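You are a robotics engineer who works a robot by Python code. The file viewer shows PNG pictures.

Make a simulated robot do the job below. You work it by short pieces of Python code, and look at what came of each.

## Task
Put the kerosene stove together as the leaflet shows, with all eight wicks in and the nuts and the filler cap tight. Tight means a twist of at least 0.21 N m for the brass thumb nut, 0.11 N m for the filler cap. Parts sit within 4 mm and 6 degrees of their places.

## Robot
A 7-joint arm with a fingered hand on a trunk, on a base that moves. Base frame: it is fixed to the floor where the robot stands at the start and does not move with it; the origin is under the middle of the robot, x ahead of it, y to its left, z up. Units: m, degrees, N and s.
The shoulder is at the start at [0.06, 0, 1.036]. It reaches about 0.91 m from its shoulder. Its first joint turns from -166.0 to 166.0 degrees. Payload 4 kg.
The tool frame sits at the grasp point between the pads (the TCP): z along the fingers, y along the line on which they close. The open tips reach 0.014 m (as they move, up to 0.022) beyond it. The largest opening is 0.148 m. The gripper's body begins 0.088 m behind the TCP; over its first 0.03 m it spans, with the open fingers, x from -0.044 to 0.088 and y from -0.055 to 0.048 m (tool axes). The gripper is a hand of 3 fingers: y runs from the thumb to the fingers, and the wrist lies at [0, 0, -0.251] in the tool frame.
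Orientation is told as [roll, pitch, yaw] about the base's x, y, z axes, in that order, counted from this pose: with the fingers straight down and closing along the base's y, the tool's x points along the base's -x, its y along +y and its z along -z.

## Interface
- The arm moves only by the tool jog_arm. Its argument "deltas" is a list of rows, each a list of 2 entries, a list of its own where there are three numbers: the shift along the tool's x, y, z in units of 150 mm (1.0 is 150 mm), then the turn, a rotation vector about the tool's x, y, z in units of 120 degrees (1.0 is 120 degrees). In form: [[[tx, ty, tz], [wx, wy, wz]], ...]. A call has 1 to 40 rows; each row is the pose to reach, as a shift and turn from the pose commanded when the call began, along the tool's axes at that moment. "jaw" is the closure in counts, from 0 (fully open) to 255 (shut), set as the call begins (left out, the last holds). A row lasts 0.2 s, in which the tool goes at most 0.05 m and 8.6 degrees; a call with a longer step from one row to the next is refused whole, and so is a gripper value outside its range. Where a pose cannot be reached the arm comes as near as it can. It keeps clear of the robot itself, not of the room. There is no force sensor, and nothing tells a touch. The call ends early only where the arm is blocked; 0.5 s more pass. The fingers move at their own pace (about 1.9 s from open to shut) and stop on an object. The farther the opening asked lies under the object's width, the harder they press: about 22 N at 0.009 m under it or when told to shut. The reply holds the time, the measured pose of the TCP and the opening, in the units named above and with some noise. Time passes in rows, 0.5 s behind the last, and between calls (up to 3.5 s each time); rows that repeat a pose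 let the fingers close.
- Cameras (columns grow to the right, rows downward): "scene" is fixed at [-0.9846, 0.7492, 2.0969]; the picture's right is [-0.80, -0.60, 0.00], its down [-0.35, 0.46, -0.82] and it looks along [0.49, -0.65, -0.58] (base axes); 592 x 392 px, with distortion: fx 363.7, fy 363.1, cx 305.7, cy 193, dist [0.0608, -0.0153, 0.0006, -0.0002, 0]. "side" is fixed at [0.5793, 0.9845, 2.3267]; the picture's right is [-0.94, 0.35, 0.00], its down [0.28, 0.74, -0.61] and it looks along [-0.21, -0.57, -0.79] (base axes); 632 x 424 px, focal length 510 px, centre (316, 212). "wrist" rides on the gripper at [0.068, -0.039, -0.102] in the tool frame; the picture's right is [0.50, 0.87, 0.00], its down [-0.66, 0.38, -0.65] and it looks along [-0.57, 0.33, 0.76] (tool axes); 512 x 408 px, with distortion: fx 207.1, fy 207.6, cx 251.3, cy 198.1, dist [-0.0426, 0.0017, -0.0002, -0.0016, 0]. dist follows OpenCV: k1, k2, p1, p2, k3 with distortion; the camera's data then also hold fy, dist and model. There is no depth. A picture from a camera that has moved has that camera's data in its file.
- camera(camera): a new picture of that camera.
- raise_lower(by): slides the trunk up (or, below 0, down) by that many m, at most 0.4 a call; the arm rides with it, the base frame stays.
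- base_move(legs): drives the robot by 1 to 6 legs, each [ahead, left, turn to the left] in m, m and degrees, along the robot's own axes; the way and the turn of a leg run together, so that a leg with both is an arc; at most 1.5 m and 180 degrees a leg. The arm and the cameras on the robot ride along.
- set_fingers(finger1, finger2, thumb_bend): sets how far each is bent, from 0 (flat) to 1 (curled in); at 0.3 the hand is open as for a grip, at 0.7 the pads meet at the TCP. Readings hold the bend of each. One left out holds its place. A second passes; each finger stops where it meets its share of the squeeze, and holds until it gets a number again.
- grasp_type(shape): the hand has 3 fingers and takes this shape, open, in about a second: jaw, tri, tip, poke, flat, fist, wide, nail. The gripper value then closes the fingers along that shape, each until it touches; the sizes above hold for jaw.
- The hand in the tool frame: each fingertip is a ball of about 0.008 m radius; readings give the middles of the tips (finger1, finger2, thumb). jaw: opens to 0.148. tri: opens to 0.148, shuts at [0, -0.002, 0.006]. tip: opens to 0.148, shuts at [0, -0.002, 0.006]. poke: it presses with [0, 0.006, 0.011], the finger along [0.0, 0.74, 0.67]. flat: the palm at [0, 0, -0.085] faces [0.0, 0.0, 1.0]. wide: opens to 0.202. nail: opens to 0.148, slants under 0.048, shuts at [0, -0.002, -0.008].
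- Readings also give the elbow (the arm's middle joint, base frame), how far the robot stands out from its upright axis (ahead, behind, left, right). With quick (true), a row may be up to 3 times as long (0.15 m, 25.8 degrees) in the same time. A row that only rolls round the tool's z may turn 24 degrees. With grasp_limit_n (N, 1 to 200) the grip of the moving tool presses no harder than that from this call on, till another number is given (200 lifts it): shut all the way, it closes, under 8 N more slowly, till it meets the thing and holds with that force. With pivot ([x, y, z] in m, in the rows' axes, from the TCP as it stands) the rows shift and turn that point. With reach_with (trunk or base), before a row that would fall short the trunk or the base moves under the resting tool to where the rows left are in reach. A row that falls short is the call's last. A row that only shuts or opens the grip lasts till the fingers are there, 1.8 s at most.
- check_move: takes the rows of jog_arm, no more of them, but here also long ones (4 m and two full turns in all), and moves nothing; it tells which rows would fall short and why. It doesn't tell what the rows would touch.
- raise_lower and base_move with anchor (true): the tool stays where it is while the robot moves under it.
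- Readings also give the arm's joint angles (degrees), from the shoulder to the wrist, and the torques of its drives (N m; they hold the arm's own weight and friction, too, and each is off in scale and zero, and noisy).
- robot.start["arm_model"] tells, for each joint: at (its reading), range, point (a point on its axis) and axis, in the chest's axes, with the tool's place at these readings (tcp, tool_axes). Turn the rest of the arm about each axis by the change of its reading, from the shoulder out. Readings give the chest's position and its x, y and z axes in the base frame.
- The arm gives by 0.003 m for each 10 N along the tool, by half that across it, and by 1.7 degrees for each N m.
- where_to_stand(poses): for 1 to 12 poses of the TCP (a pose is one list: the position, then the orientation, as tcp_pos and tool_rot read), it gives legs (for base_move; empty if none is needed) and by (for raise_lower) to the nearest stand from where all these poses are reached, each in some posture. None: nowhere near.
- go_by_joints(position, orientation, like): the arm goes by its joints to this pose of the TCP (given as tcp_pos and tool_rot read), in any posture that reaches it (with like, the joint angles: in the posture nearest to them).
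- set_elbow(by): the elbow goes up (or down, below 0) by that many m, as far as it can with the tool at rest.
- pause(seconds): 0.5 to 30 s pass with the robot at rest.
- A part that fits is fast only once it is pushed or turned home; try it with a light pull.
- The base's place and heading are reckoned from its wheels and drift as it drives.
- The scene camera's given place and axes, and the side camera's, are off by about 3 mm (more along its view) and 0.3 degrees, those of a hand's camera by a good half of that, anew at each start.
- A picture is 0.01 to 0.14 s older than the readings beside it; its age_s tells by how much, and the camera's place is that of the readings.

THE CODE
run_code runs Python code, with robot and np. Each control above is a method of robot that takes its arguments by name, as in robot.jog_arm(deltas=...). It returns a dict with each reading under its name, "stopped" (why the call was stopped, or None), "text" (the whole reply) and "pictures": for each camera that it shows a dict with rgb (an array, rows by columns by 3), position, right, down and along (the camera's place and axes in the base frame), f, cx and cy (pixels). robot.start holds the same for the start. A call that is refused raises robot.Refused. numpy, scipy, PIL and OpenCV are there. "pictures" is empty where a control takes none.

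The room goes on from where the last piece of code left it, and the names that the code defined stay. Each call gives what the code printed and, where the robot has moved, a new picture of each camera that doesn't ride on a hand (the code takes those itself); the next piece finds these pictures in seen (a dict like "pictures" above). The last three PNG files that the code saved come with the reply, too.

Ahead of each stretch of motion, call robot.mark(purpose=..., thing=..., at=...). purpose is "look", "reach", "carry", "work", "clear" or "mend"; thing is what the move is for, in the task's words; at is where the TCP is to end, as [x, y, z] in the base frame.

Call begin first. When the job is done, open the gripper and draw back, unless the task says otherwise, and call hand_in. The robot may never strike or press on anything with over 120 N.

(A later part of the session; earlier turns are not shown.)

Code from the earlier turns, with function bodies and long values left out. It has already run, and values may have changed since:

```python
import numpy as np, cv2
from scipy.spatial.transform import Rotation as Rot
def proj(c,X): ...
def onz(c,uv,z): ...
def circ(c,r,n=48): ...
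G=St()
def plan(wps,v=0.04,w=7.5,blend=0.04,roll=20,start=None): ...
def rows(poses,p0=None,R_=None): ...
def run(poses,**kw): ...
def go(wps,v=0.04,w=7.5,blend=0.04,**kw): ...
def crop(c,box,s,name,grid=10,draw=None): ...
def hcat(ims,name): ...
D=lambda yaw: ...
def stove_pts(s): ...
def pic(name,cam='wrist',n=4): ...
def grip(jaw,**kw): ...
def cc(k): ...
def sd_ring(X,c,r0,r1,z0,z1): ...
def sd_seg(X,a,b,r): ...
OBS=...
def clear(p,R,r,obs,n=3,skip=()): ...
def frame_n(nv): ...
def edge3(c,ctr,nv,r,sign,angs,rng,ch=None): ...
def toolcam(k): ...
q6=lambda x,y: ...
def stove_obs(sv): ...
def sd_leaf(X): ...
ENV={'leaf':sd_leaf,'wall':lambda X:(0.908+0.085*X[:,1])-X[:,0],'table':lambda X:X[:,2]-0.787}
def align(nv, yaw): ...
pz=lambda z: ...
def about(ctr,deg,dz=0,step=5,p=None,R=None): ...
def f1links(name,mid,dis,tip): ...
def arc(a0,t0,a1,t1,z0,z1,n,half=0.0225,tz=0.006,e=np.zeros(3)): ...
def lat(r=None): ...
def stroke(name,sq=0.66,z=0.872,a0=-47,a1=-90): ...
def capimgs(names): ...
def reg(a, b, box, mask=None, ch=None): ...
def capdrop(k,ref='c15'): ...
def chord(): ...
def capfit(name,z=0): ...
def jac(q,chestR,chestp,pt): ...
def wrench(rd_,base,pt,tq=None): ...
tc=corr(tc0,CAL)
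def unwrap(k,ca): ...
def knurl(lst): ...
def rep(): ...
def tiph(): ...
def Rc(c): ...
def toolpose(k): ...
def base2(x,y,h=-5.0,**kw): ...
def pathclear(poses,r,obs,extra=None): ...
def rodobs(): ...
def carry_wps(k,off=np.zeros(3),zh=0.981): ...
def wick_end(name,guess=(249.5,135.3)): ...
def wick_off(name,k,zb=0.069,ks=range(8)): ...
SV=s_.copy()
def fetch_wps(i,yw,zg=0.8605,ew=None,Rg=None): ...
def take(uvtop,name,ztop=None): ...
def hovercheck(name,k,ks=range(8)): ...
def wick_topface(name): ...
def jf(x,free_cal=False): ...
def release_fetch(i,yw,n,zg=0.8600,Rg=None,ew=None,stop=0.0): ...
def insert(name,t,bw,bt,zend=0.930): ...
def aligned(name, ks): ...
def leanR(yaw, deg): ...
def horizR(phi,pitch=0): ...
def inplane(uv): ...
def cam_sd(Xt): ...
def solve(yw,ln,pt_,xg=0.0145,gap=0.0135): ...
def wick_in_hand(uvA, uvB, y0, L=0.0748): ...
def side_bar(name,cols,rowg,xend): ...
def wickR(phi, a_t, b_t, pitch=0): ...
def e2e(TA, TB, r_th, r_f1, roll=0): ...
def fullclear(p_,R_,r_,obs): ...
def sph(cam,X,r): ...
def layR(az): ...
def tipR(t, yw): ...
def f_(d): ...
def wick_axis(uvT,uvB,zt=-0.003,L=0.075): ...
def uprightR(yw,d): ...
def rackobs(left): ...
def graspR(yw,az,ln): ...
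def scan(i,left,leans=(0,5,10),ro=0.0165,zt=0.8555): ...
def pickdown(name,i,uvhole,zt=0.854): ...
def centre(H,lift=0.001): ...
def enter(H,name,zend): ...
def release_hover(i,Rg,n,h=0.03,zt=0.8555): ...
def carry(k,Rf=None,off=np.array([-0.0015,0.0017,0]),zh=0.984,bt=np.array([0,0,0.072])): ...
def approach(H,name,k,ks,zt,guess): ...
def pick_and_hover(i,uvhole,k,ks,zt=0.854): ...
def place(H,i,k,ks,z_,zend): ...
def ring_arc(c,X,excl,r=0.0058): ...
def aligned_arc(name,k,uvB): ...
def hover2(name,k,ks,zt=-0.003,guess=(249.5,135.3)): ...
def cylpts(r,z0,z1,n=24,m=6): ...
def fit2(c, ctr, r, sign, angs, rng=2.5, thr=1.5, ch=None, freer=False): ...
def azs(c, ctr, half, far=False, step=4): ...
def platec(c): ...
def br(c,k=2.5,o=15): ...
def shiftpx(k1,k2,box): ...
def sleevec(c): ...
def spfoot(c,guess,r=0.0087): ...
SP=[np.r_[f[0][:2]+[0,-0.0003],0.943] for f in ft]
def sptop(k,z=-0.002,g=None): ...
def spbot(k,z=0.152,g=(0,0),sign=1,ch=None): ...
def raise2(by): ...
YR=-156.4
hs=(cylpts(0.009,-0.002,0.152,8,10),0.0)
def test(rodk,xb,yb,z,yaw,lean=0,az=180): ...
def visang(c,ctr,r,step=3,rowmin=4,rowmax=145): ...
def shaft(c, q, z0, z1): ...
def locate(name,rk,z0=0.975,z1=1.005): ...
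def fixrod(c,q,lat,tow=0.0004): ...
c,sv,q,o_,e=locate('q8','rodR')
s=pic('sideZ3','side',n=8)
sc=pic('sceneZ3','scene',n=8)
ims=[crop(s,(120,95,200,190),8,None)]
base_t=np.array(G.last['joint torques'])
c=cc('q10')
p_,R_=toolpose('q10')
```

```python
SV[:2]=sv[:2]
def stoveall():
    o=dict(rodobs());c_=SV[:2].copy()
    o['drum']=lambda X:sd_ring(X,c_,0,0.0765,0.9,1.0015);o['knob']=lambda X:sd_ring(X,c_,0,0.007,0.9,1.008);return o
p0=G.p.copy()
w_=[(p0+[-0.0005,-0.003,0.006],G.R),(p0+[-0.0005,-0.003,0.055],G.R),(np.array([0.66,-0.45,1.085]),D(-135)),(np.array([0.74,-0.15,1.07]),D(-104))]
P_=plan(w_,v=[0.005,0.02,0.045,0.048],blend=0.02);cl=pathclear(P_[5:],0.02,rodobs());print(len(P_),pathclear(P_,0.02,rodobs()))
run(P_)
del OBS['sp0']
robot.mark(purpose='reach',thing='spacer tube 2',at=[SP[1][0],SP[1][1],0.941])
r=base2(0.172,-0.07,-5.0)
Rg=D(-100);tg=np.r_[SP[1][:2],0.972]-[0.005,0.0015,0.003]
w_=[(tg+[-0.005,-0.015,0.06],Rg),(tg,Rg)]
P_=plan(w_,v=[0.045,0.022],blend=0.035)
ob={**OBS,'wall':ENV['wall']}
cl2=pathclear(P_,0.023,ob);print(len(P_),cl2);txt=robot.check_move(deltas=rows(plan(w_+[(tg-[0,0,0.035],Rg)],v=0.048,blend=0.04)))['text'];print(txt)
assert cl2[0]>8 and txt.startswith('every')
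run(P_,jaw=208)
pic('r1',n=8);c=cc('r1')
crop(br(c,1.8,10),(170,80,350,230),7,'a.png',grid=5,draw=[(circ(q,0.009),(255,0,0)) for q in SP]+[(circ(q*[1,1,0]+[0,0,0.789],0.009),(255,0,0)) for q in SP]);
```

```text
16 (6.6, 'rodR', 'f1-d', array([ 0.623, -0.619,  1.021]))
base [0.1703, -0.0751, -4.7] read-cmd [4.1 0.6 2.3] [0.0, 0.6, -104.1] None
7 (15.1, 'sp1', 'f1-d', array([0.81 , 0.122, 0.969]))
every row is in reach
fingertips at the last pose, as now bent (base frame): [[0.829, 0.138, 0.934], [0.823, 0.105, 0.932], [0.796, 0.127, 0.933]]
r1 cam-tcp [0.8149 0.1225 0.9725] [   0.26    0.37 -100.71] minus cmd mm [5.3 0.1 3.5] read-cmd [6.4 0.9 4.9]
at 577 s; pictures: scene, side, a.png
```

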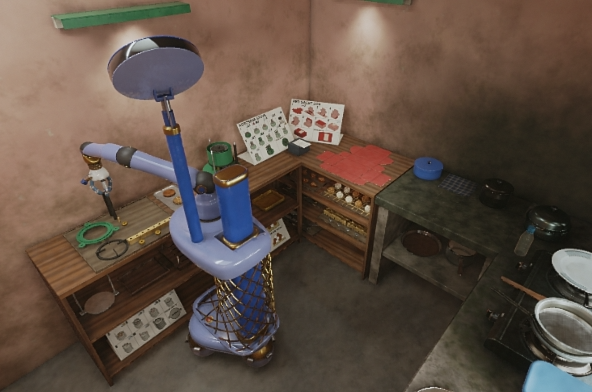

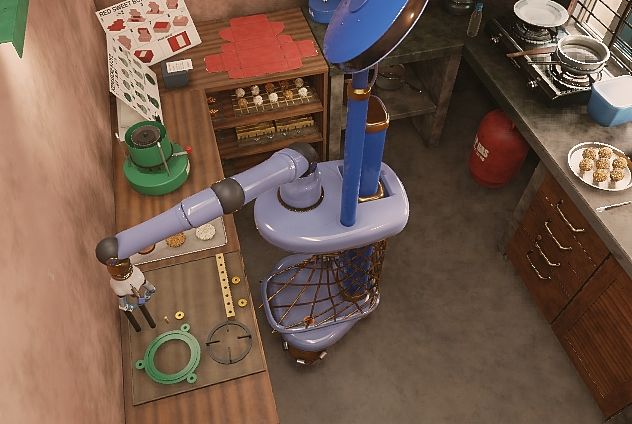

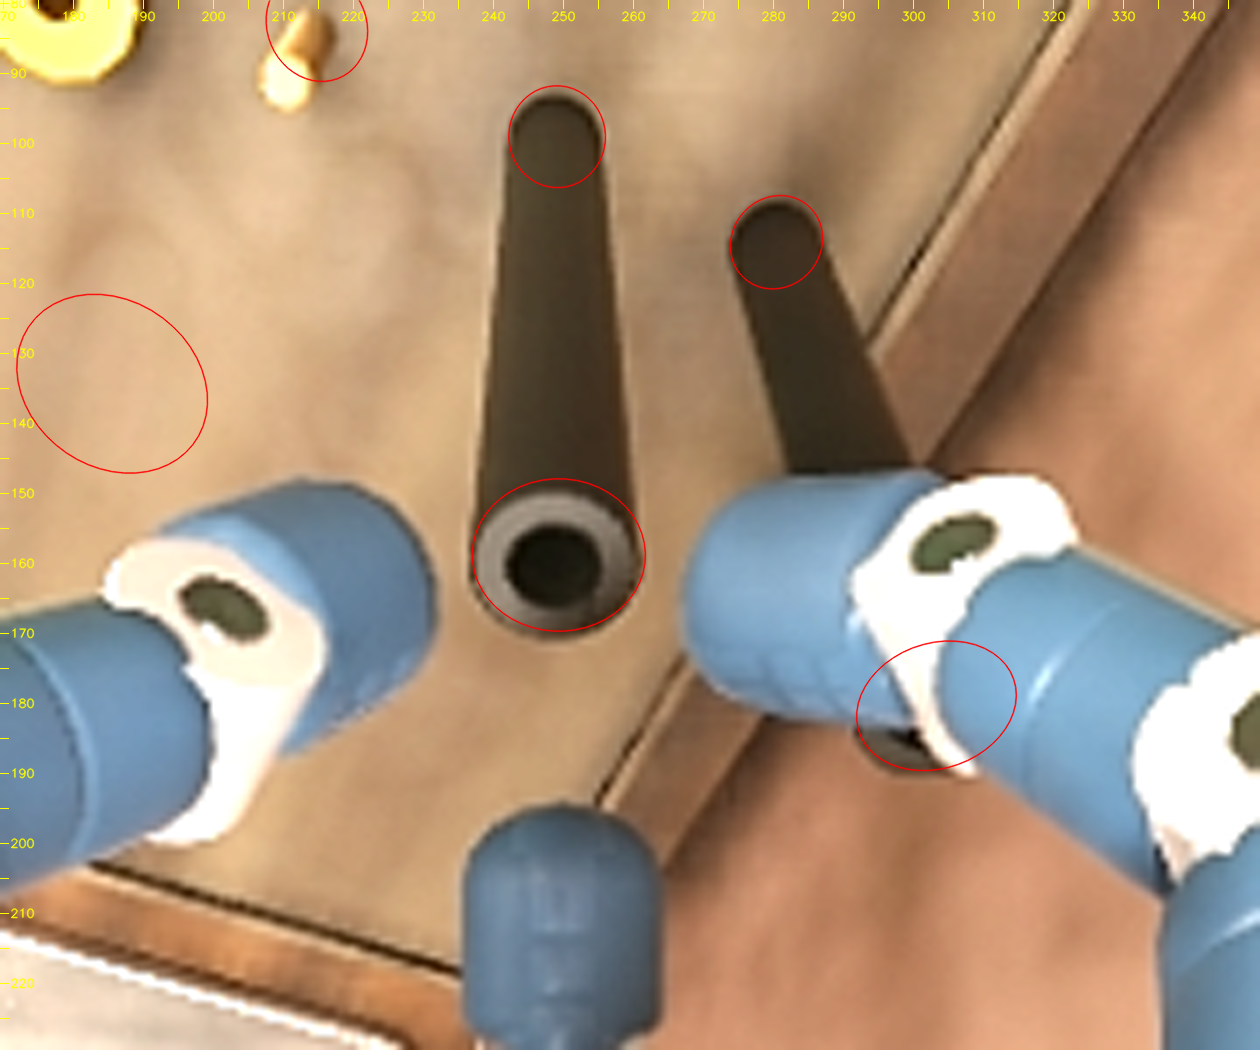

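```python
t_=fit2(c,onz(c,(248.6,160.3),0.943),0.005,1,np.arange(0,360,10),rng=2)[0];f2_=spfoot(c,SP[1],0.009)[0];f3_=spfoot(c,SP[2],0.009)[0];print(t_,f2_,f3_)
SP[2]=np.r_[f3_[:2],0.943]
print([onz(c,u,0.785).round(4) for u in[(343,82),(303,146),(278,184),(265,204)]])
p_,R_=toolpose('r1');d=np.r_[t_[:2],0.941]-p_;print(d);q=G.p+d
go([(q+[0,0,0.022],G.R),(q,G.R)],v=[0.008,0.009],blend=0.006)
pic('r2',n=4);T_=sptop('r2');print(T_[:4],spbot('r2')[:4])
if np.linalg.norm(T_[0][:2])<0.002:
    grip(255,grasp_limit_n=12);pic('r3',n=4);print(sptop('r3')[:4],spbot('r3')[:4])
    bx,by=G.last['robot x, y, heading'][:2]
    for yb in(-0.33,-0.37,-0.41,-0.45):
        for z in(1.205,1.225): print('B',yb,z,test('rodB',0.18+0.09*yb,yb,z,YR))
```

```text
[0.8145 0.1227 0.943 ] [0.8147 0.1222 0.789 ] [0.8613 0.1185 0.789 ]
[array([0.921, 0.183, 0.785]), array([0.9148, 0.0863, 0.785 ]), array([0.9081, 0.0073, 0.785 ]), array([ 0.904, -0.044,  0.785])]
[-0.001  -0.0002 -0.0322]
r2 cam-tcp [0.8154 0.1235 0.9422] [   0.23    0.48 -100.63] minus cmd mm [6.7 1.4 5.4] read-cmd [6.8 1.4 4.2]
(array([-0.0002, -0.0009, -0.002 ]), np.float64(0.0050485855150366145), 36, np.float64(0.06)) (array([-0.0018, -0.0011,  0.152 ]), np.float64(0.008999990370714328), 28, np.float64(0.11))
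w 0.015 [0.67, 0.67, 0.66] [[0.0118, 0.0064, 0.0047], [-0.0122, 0.007, 0.0052], [-0.0002, -0.0139, 0.0057]]
r3 cam-tcp [0.8153 0.1235 0.9423] [   0.24    0.5  -100.64] minus cmd mm [6.6 1.4 5.5] read-cmd [6.8 1.4 4.2]
(array([-0.0009,  0.0007, -0.002 ]), np.float64(0.004981394740126247), 36, np.float64(0.07)) (array([-0.0014, -0.0006,  0.152 ]), np.float64(0.00899999564948442), 28, np.float64(0.0))
B -0.33 1.205 would fall short: row 15 (row 15: joint 6 at its end (1 is at the shoulder); short by 0.021 m and 0.0 degrees; no clear posture re
B -0.33 1.225 would fall short: row 14, 15 (row 14: joint 6 at its end (1 is at the shoulder); short by 0.013 m and 2.0 degrees; no clear postur
B -0.37 1.205 would fall short: row 15 (row 15: the arm is stretched; short by 0.009 m and 0.0 degrees; no clear posture reaches the last pose f
B -0.37 1.225 would fall short: row 15 (row 15: joint 6 at its end (1 is at the shoulder); short by 0.022 m and 0.0 degrees; no clear posture re
B -0.41 1.205 every row is in reach
B -0.41 1.225 would fall short: row 15 (row 15: joint 6 at its end (1 is at the shoulder); short by 0.014 m and 0.0 degrees; no clear posture re
B -0.45 1.205 every row is in reach
B -0.45 1.225 would fall short: row 15 (row 15: joint 6 at its end (1 is at the shoulder); short by 0.01 m and 0.0 degrees; no clear posture rea
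at 580 s; pictures: scene, side
```

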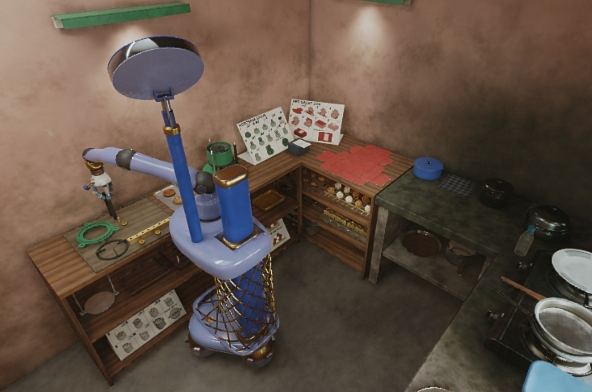

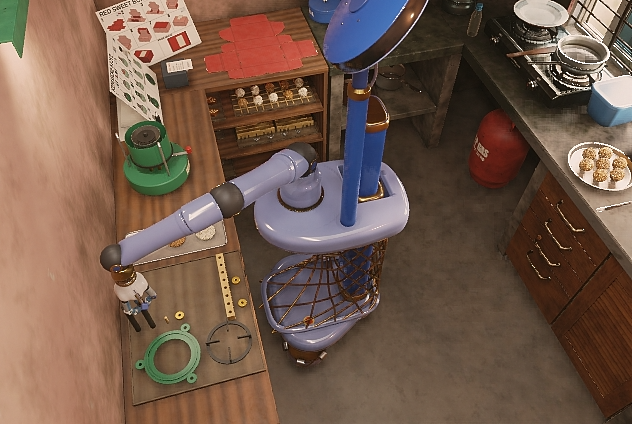

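```python
ENV['wall']=lambda X:(0.907+0.08*X[:,1]-X[:,0])
rod=stove_pts(SV)['rodB'];xb,yb=0.145,-0.47
robot.mark(purpose='carry',thing='spacer tube 2',at=[rod[0],rod[1],1.004])
t=np.r_[rod[:2],0]+[-0.018,0,0]+[bx-xb,by-yb,0];p0=G.p.copy()
w_=[(p0+[0,0,0.06],G.R),(np.array([0.79,0.02,1.13]),D(-120)),(t+[0,0,1.197],D(YR))]
P_=plan(w_,v=[0.015,0.04,0.04],blend=0.015)
ob={'sp2':OBS['sp2'],'wall':ENV['wall']}
cl=pathclear(P_,0.017,ob,hs);txt=robot.check_move(deltas=rows(P_))['text'];print(len(P_),cl,txt)
assert cl[0]>12 and txt.startswith('every')
run(P_);r=base2(xb,yb-0.008,-5.0)
pic('r4',n=8);c=cc('r4');print(sptop('r4')[:4],spbot('r4')[:4]);p_,R_=toolpose('r4');print(p_)
crop(br(c,1.5,5),(130,0,370,210),6,'a.png',grid=10,draw=[(circ(rod,0.0033),(255,0,0)),(circ(rod*[1,1,0]+[0,0,0.852],0.003),(255,0,0)),(circ(np.r_[SV[:2],1.001],0.0757,96),(0,255,255)),(circ(np.r_[SV[:2],0.9962],0.0527,96),(0,255,255))]);
```

```text
15 (26.6, 'sp2', 'f1-d', array([0.809, 0.122, 0.94 ])) every row is in reach
fingertips at the last pose, as now bent (base frame): [[0.802, -0.159, 1.194], [0.78, -0.169, 1.194], [0.783, -0.144, 1.194]]
base [0.151, -0.4668, -5.6] read-cmd [-0.4 -1.   2.5] [-0.5, 0.6, -157.6] None
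r4 cam-tcp [ 0.7636 -0.5589  1.2001] [  -0.46    0.42 -157.63] minus cmd mm [ 0.5 -2.   3.1] read-cmd [-0.4 -1.   2.5]
(array([-0.0011,  0.0012, -0.002 ]), np.float64(0.004771058744385402), 36, np.float64(0.07)) (array([-0.0002, -0.0011,  0.152 ]), np.float64(0.008999993093165506), 20, np.float64(0.22))
[ 0.7631 -0.5584  1.1998]
at 586 s; pictures: scene, side, a.png
```

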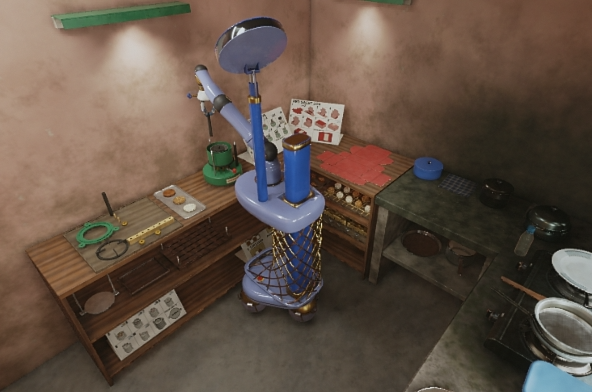

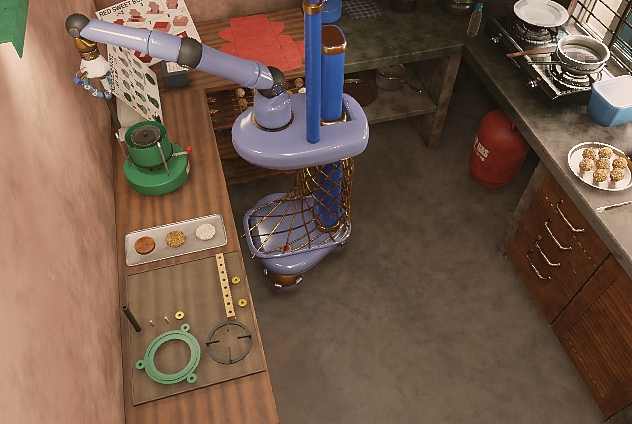

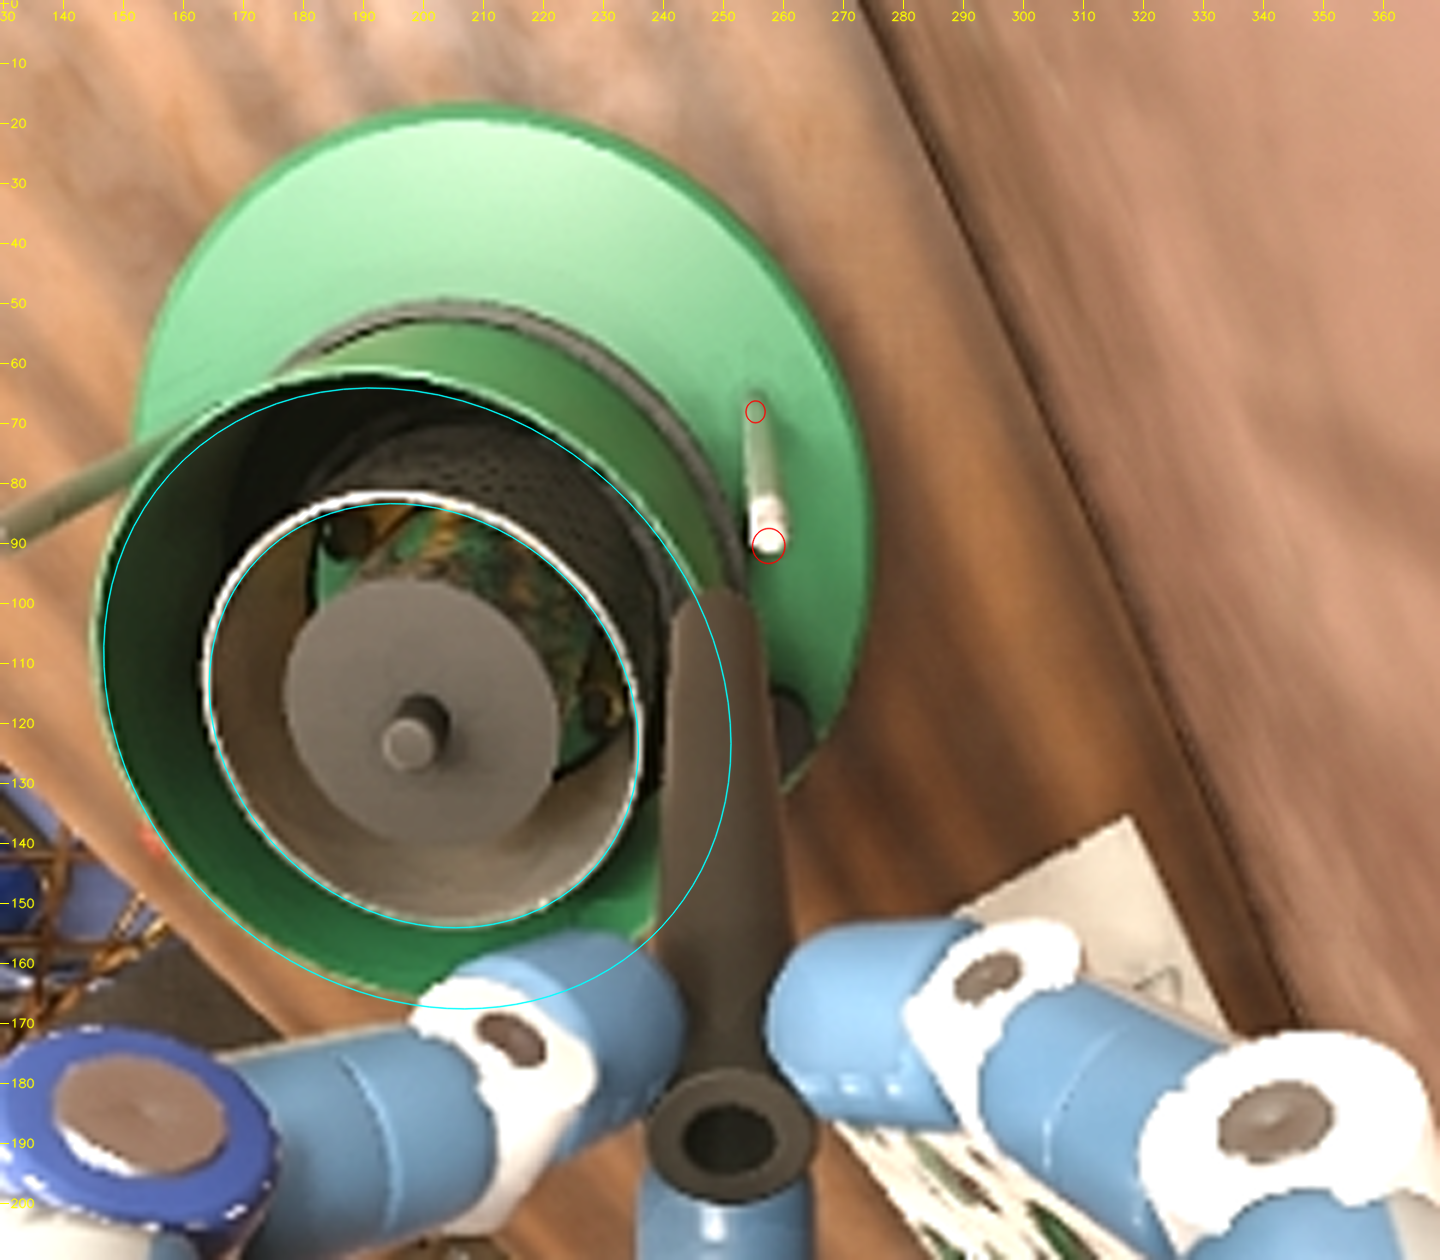

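```python
def reg(name,rowmax=165,excl=None):
    # camera shifted in z so that the sleeve's rim has its known size; returns camera, tool pose, stove centre
    c=dict(cc(name));S0=np.r_[SV[:2]-[0.0004,0.0009],0.9962]
    A_=visang(c,S0,0.0527,2,rowmax=rowmax)
    s_=fit2(c,S0,0.0527,'ridge',A_,rng=5,thr=8,freer=True)
    h=c['position'][2]-0.9962;dz=h*(0.05275/s_[1]-1);c['position']=np.array(c['position'])+[0,0,dz]
    s2=fit2(c,s_[0],0.05275,'ridge',A_,rng=3,thr=8)
    Rm=Rc(c).T@Rc(tc);pm=np.array(c['position'])-Rm@tc['position']
    print(name,'dz',round(dz*1e3,1),'sleeve',s2[0],s2[2:4],'tcp',pm)
    return c,pm,Rm,s2[0][:2]+[0.0004,0.0009]
c,pm,Rm,ctr=reg('r4')
rq=onz(c,(257.5,89.3),SV[6]);print(rq,np.linalg.norm(rq[:2]-ctr),np.degrees(np.arctan2(*(rq[:2]-ctr)[::-1])))
print(fit2(c,np.r_[ctr,1.001],0.0757,'ridge',visang(c,np.r_[ctr,1.001],0.0757),rng=3,thr=3,freer=True)[:4])
ct=toolcam('r4')
for z in(0.151,):
    print(spbot('r4',z,sign=0)[:4],spbot('r4',z,sign=0,ch=[1,-1,0])[:4])
BT=np.array([-0.0005,-0.001,0.151])
crop(br(c,1.3,5),(232,72,272,118),18,'a.png',grid=5,draw=[(circ(rq,0.0033),(255,0,0)),(circ(rq-[0,0,0.018],0.0042),(255,0,0)),(circ(pm+Rm@BT,0.009),(0,255,255))]);
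```

```text
r4 dz -0.8 sleeve [ 0.6835 -0.5389  0.9962] (180, np.float64(0.15)) tcp [ 0.7631 -0.5584  1.199 ]
[ 0.78   -0.5498  1.0272] 0.0968401252652454 -6.99225300513775
(array([ 0.6833, -0.5373,  1.001 ]), np.float64(0.07603547515428342), 72, np.float64(0.2))
(array([ 0.0012, -0.0025,  0.151 ]), np.float64(0.00899999618761228), 28, np.float64(0.15)) (array([ 0.001 , -0.0023,  0.151 ]), np.float64(0.00899999805735998), 28, np.float64(0.18))
at 586 s; pictures: a.png
```

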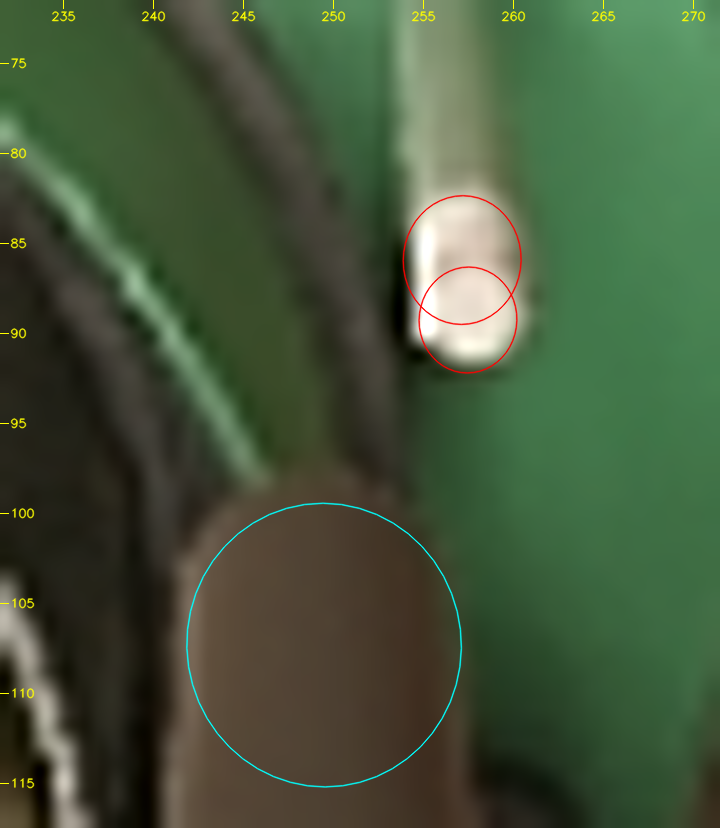

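```python
def aim(pm,Rm,BT,TT,rq,gap,straight=True):
    v=Rm@(BT-TT);v/=np.linalg.norm(v);ax=np.cross(v,[0,0,-1.]);s=np.linalg.norm(ax)
    Q=Rot.from_rotvec(ax/s*np.arcsin(s)).as_matrix() if straight and np.degrees(s)>0.5 else np.eye(3)
    d=rq+[0,0,gap]-(pm+Q@Rm@BT);print('tilt',np.degrees(s).round(1),'move',(d*1e3).round(1));return G.p+d,Q@G.R
rq=onz(c,(257.5,88.9),SV[6]);ROFF={'rodB':rq[:2]-ctr};SV[:2]=ctr
BT=np.array([0.0011,-0.0024,0.151]);TT=np.array([-0.0008,0.0010,-0.0025])
q,Rq=aim(pm,Rm,BT,TT,rq,0.0055)
P_=plan([(q+[0,0,0.006],Rq),(q,Rq)],v=[0.007,0.004],w=2,blend=0.003);txt=robot.check_move(deltas=rows(P_))['text'];print(txt);assert txt.startswith('every')
run(P_);pic('r5',n=10);c,pm,Rm,ctr=reg('r5');rq=np.r_[ctr+ROFF['rodB'],SV[6]];print(spbot('r5',0.151,sign=0,g=BT,ch=[1,-1,0])[:4],'rod-bottom',((rq-pm-Rm@BT)*1e3).round(1),'top-bottom',(Rm@(TT-BT)*1e3).round(1))
crop(br(c,1.3,5),(230,72,270,118),18,'a.png',grid=5,draw=[(circ(rq,0.0042),(255,0,0)),(circ(rq-[0,0,0.018],0.0042),(255,0,0)),(circ(rq-[0,0,0.06],0.0036),(255,0,0)),(circ(pm+Rm@BT,0.009),(0,255,255)),(circ(pm+Rm@BT,0.005),(0,255,255))]);
```

```text
tilt 2.1 move [ 17.5  10.2 -15.3]
every row is in reach
fingertips at the last pose, as now bent (base frame): [[0.794, -0.549, 1.18], [0.772, -0.558, 1.18], [0.776, -0.535, 1.18]]
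r5 cam-tcp [ 0.7808 -0.5466  1.1859] [   1.     -0.46 -157.64] minus cmd mm [0.2 0.1 4.3] read-cmd [-0.3 -0.1  4.4]
r5 dz -0.6 sleeve [ 0.6835 -0.538   0.9962] (174, np.float64(0.14)) tcp [ 0.7805 -0.5467  1.1854]
(array([ 0.0009, -0.0026,  0.151 ]), np.float64(0.008999998919775655), 28, np.float64(0.45)) rod-bottom [-0.  -1.3 -7.2] top-bottom [ -0.1  -0.7 153.5]
at 588 s; pictures: scene, side, a.png
```

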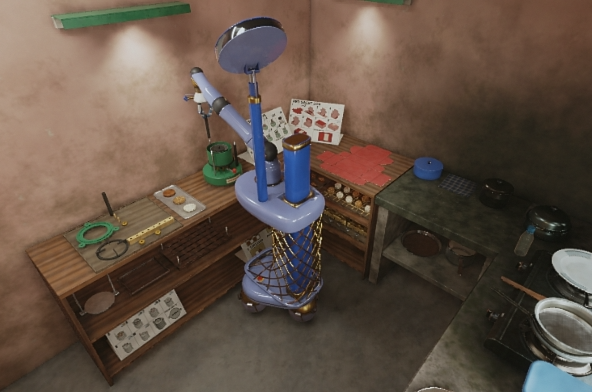

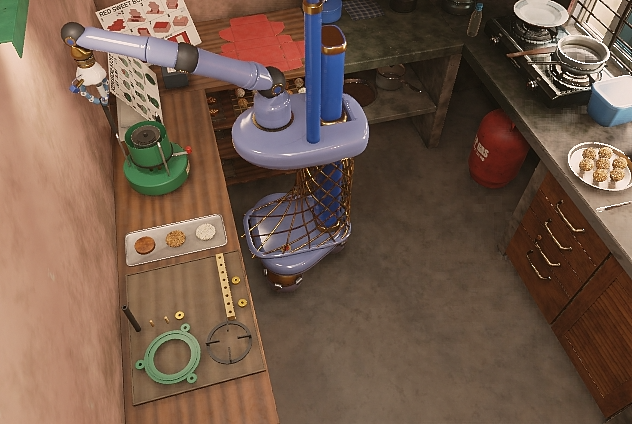

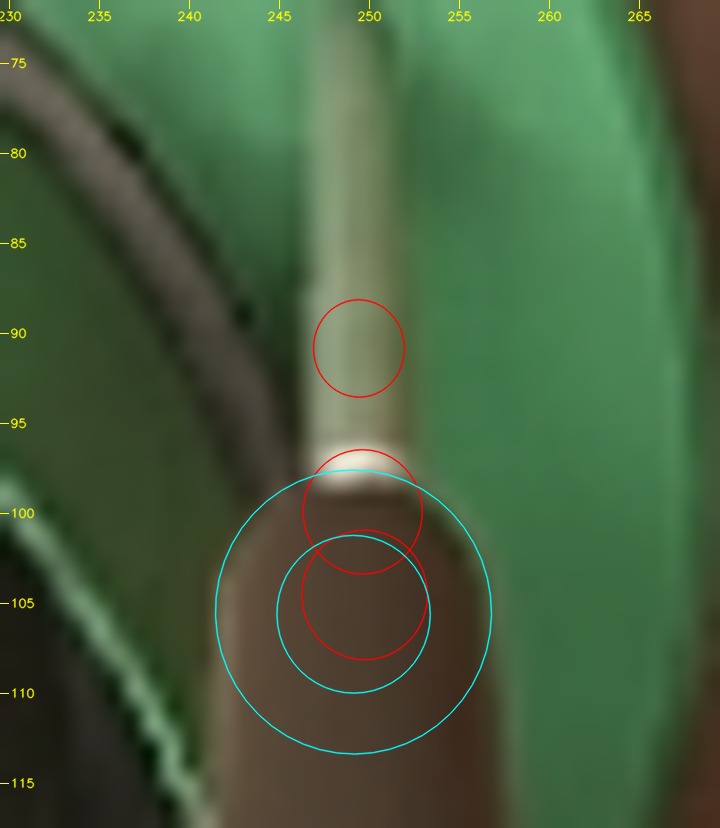

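```python
T6=sptop('r5')[0];base_t=np.array(G.last['joint torques'])
dl=np.array([0.0003,-0.0012,0])
go([(G.p+dl+[0,0,-0.002],G.R),(G.p+dl+[0,0,-0.017],G.R)],v=[0.002,0.004],blend=0.001)
pic('r6',n=8);T7=sptop('r6')[0];print(T6,T7,spbot('r6',0.151,sign=0,g=BT,ch=[1,-1,0])[:4],wrench(G.last,base_t,G.p).round(1))
c,pm,Rm,ctr=reg('r6');rq=np.r_[ctr+ROFF['rodB'],SV[6]];print('rod-bottom',((rq-pm-Rm@BT)*1e3).round(1),'rod-top',((rq-pm-Rm@TT)*1e3).round(1))
hcat([crop(br(toolcam(k),1.3,5),(225,78,275,205),7,None,grid=5) for k in('r5','r6')],'a.png')
```

```text
r6 cam-tcp [ 0.7815 -0.5469  1.1693] [   0.99   -0.5  -157.65] minus cmd mm [0.7 1.  4.6] read-cmd [ 0.3 -0.6  3.1]
[-0.001   0.0011 -0.002 ] [-0.001   0.0011 -0.002 ] (array([ 0.0005, -0.0025,  0.151 ]), np.float64(0.00900000174319365), 28, np.float64(0.21)) [-0.1 -0.3  0.  -0.   0.  -0. ]
r6 dz 0.3 sleeve [ 0.6838 -0.5376  0.9962] (134, np.float64(0.12)) tcp [ 0.7814 -0.5477  1.1688]
rod-bottom [-0.6 -0.1  9.4] rod-top [  -0.5    0.7 -144.2]
at 589 s; pictures: scene, side, a.png
```

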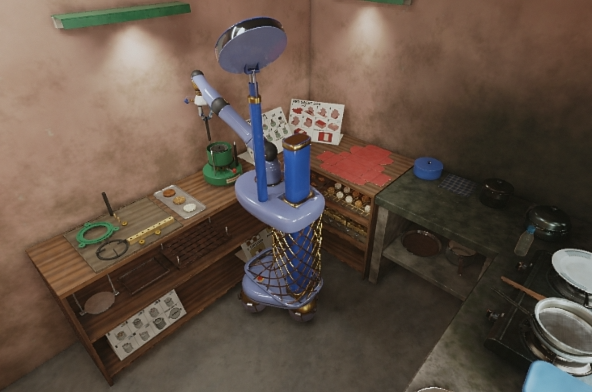

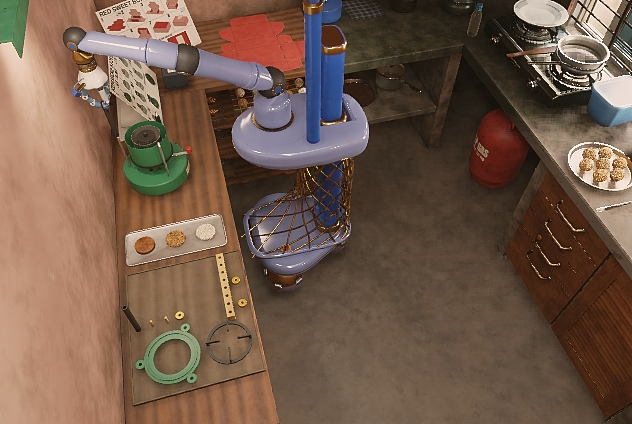

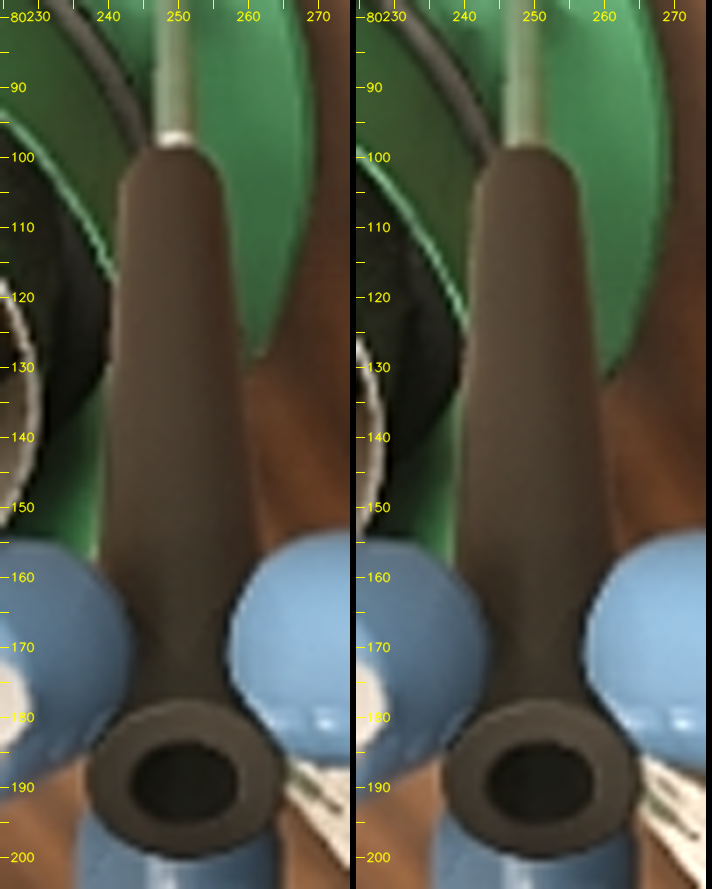

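```python
go([(G.p+[-0.0004,0.0004,-0.09],G.R)],v=0.015)
pic('r7',n=8);T7=sptop('r7')[0];print(T7,G.last['fingertips'])
c,pm,Rm,ctr=reg('r7',200);rq=np.r_[ctr+ROFF['rodB'],SV[6]];dt=rq-pm-Rm@TT;print('rod-bottom',((rq-pm-Rm@BT)*1e3).round(1),'rod-top',(dt*1e3).round(1))
hcat([crop(br(toolcam(k),1.3,5),(195,78,305,205),7,None,grid=5) for k in('r6','r7')],'a.png')
```

```text
r7 cam-tcp [ 0.7794 -0.547   1.078 ] [   1.01   -0.61 -157.63] minus cmd mm [-1.1  0.5  3.3] read-cmd [1.5 1.1 2.6]
[-0.0009  0.0007 -0.002 ] [[0.0118, 0.0064, 0.0047], [-0.0122, 0.007, 0.0052], [0.0001, -0.0145, 0.0047]]
r7 dz 1.2 sleeve [ 0.6826 -0.5383  0.9962] (109, np.float64(0.12)) tcp [ 0.7807 -0.5467  1.0789]
rod-bottom [-0.8 -1.6 99.4] rod-top [ -0.9  -1.  -54.2]
at 591 s; pictures: scene, side, a.png
```

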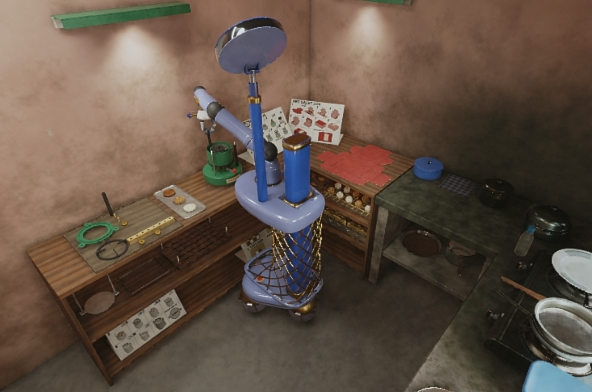

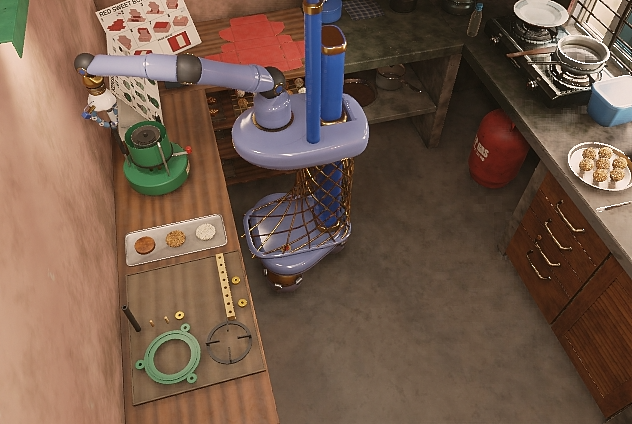

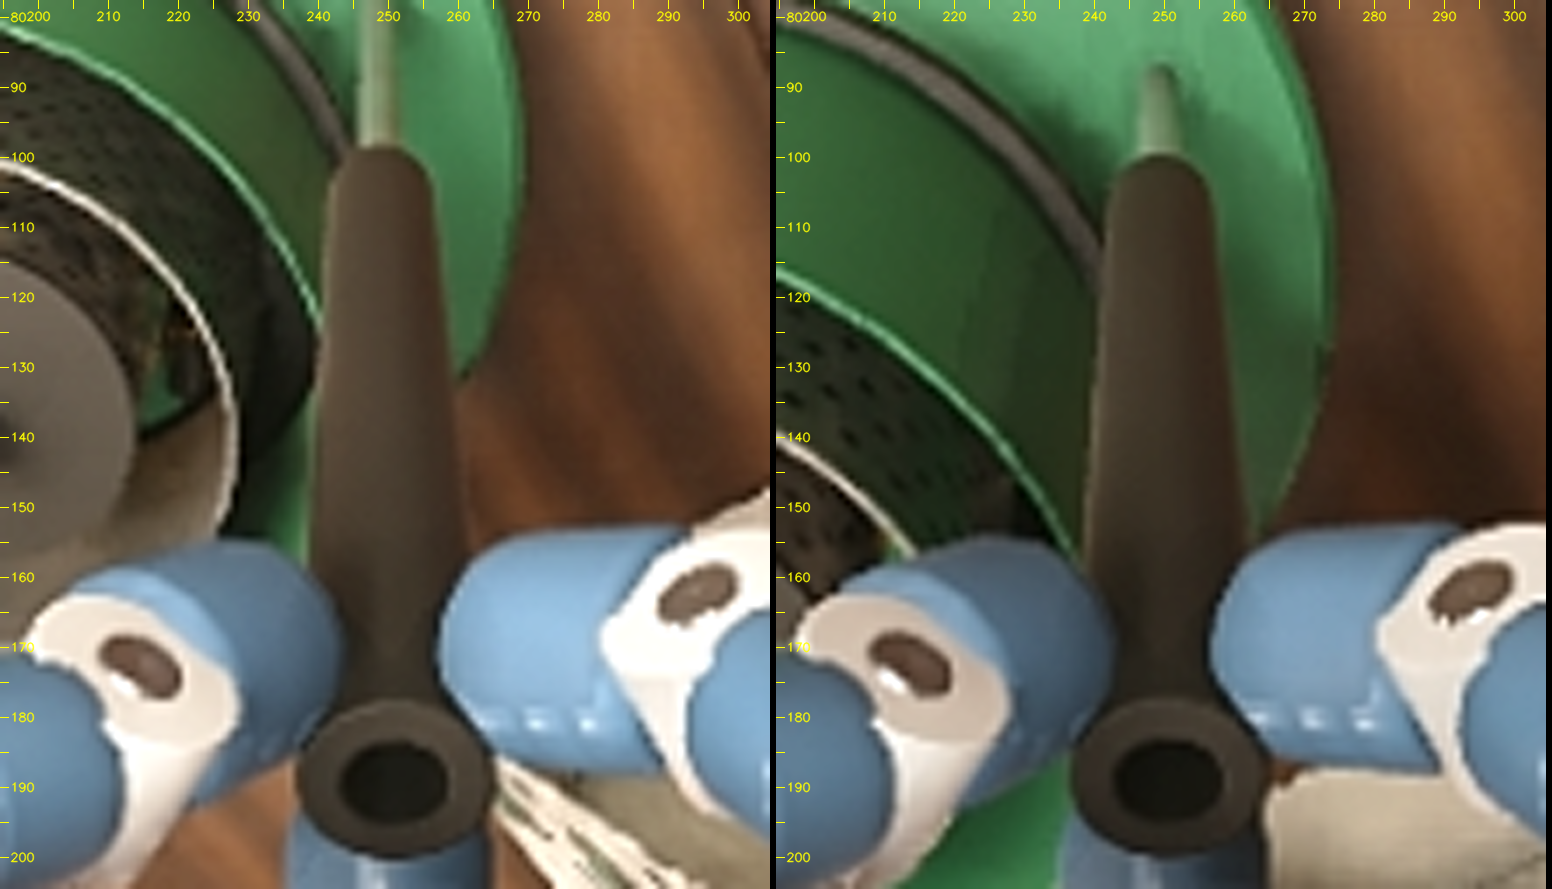

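```python
q=G.p+[-0.0008,-0.001,1.0055-pm[2]]
go([(np.r_[q[:2],G.p[2]-0.025],G.R),(q+[0,0,0.012],G.R),(q,G.R)],v=[0.01,0.012,0.005],blend=0.004)
pic('r8',n=4);print(toolpose('r8')[0],G.last['fingertips'])
robot.mark(purpose='clear',thing='spacer tube 2',at=[0.74,-0.5,1.08])
grip(212);pic('r9',n=8);c=cc('r9');print(toolpose('r9')[0])
hcat([crop(br(cc(k),1.5,5),(190,120,320,225),7,None,grid=5,draw=[(circ(np.r_[rq[:2],1.006],0.009),(255,0,0)),(circ(rq,0.0033),(255,0,0))]) for k in('r8','r9')],'a.png')
```

```text
r8 cam-tcp [ 0.7795 -0.5459  1.0043] [   1.04   -0.68 -157.57] minus cmd mm [-0.1  2.6  3. ] read-cmd [0.7 1.  4.6]
[ 0.78   -0.5467  1.0051] [[0.0118, 0.0064, 0.0047], [-0.0122, 0.007, 0.0052], [0.0001, -0.0145, 0.0047]]
w 0.0239 [0.64, 0.64, 0.63] [[0.0173, 0.0101, 0.006], [-0.0172, 0.01, 0.0067], [0.0001, -0.0199, 0.0058]]
r9 cam-tcp [ 0.7798 -0.5467  1.0056] [   1.05   -0.53 -157.62] minus cmd mm [0.2 1.9 4.2] read-cmd [0.7 1.1 5.1]
[ 0.7801 -0.547   1.006 ]
at 594 s; pictures: scene, side, a.png
```

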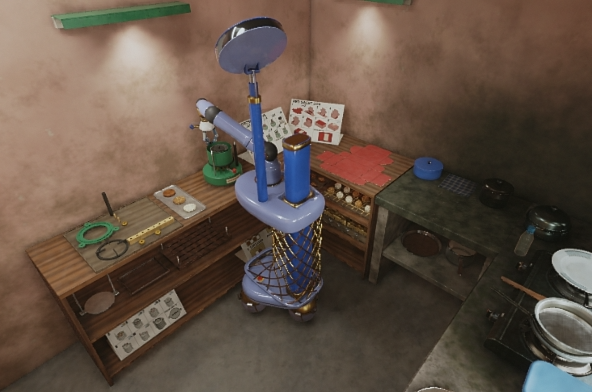

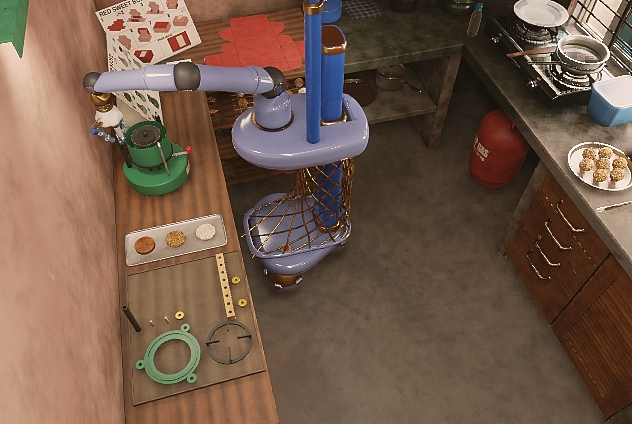

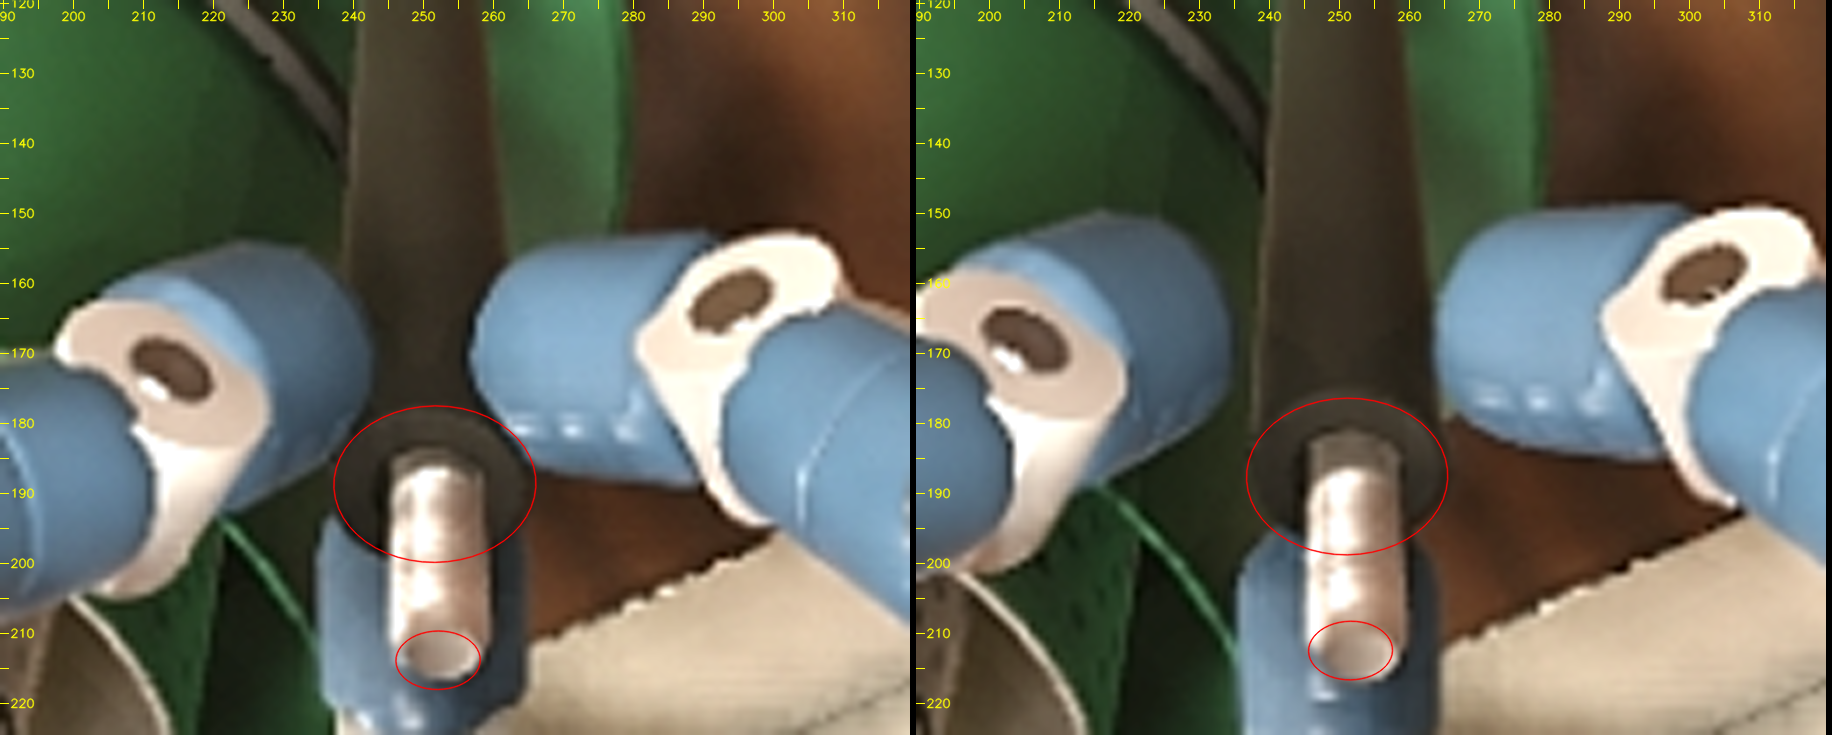

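```python
SV[:2]=ctr
p0=G.p.copy();del OBS['sp1']
w_=[(p0+[0,0,0.05],G.R),(np.array([0.765,-0.50,1.075]),D(-145)),(np.array([0.765,-0.37,1.07]),graspR(-100,175,3))]
P_=plan(w_,v=[0.02,0.04,0.045],w=8,blend=0.02);print(len(P_),pathclear(P_,0.02,rodobs()),pathclear(P_,0.02,{'wall':ENV['wall']}))
run(P_)
robot.mark(purpose='reach',thing='spacer tube 3',at=[SP[2][0],SP[2][1],0.941])
r=base2(0.178,-0.012,-5.0)
Rg=graspR(-96,175,5);tg=np.r_[SP[2][:2],0.941]-Rg@[0,0,0.03]-[0.008,0.0015,0.003]
w_=[(tg+[-0.015,-0.005,0.05],Rg),(tg,Rg)]
P_=plan(w_,v=[0.04,0.02],blend=0.03)
ob={**OBS,'wall':ENV['wall']}
print(len(P_),pathclear(P_,0.023,ob),clear(np.r_[SP[2][:2],0.941],Rg,0.022,{'wall':ENV['wall']}));txt=robot.check_move(deltas=rows(plan(w_+[(tg-[-0.005,0,0.035],Rg)],v=0.048,blend=0.04)))['text'];print(txt)
```

```text
11 (7.9, 'rodB', 'f1-d', array([ 0.78 , -0.549,  1.006])) (21.8, 'wall', 'f1-p', array([ 0.78 , -0.549,  1.006]))
base [0.1716, -0.0202, -4.6] read-cmd [4.3 0.4 4.8] [3.2, 0.7, -100.0] None
6 (14.3, 'sp2', 'f1-d', array([0.851, 0.117, 0.968])) [(17.3, 'wall', 'body')]
every row is in reach
fingertips at the last pose, as now bent (base frame): [[0.874, 0.133, 0.935], [0.87, 0.099, 0.935], [0.843, 0.119, 0.933]]
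at 601 s; pictures: scene, side
```

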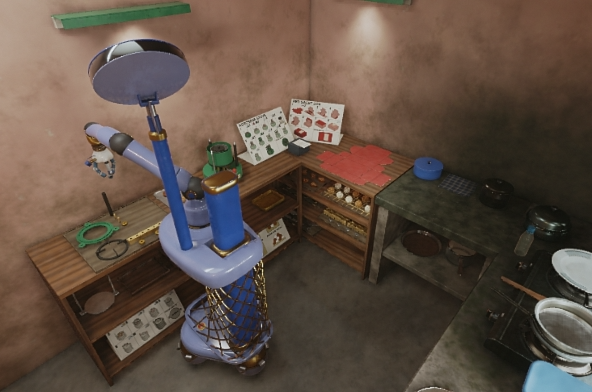

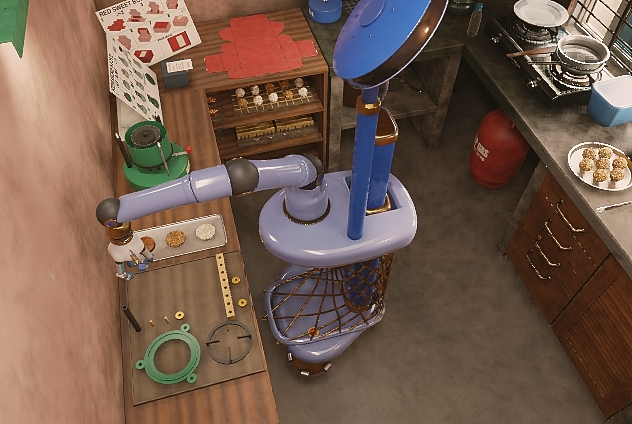

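```python
run(P_,jaw=208)
pic('t1',n=8);c=cc('t1')
crop(br(c,1.8,10),(170,60,350,230),7,'a.png',grid=5,draw=[(circ(SP[2],0.009),(255,0,0)),(circ(SP[2]*[1,1,0]+[0,0,0.789],0.009),(255,0,0)),(np.array([[0.907+0.08*y,y,0.785] for y in(0,0.1,0.2)]),(0,255,0))]);print(spfoot(c,SP[2],0.009)[:4],toolpose('t1')[0])
```

```text
t1 cam-tcp [0.8546 0.115  0.9761] [  4.97   0.63 -96.88] minus cmd mm [ 3.9 -2.2  8.3] read-cmd [ 5.6 -2.   8.1]
(array([0.8618, 0.1196, 0.789 ]), np.float64(0.008999995275398822), 25, np.float64(0.1)) [0.8555 0.1151 0.9761]
at 602 s; pictures: scene, side, a.png
```

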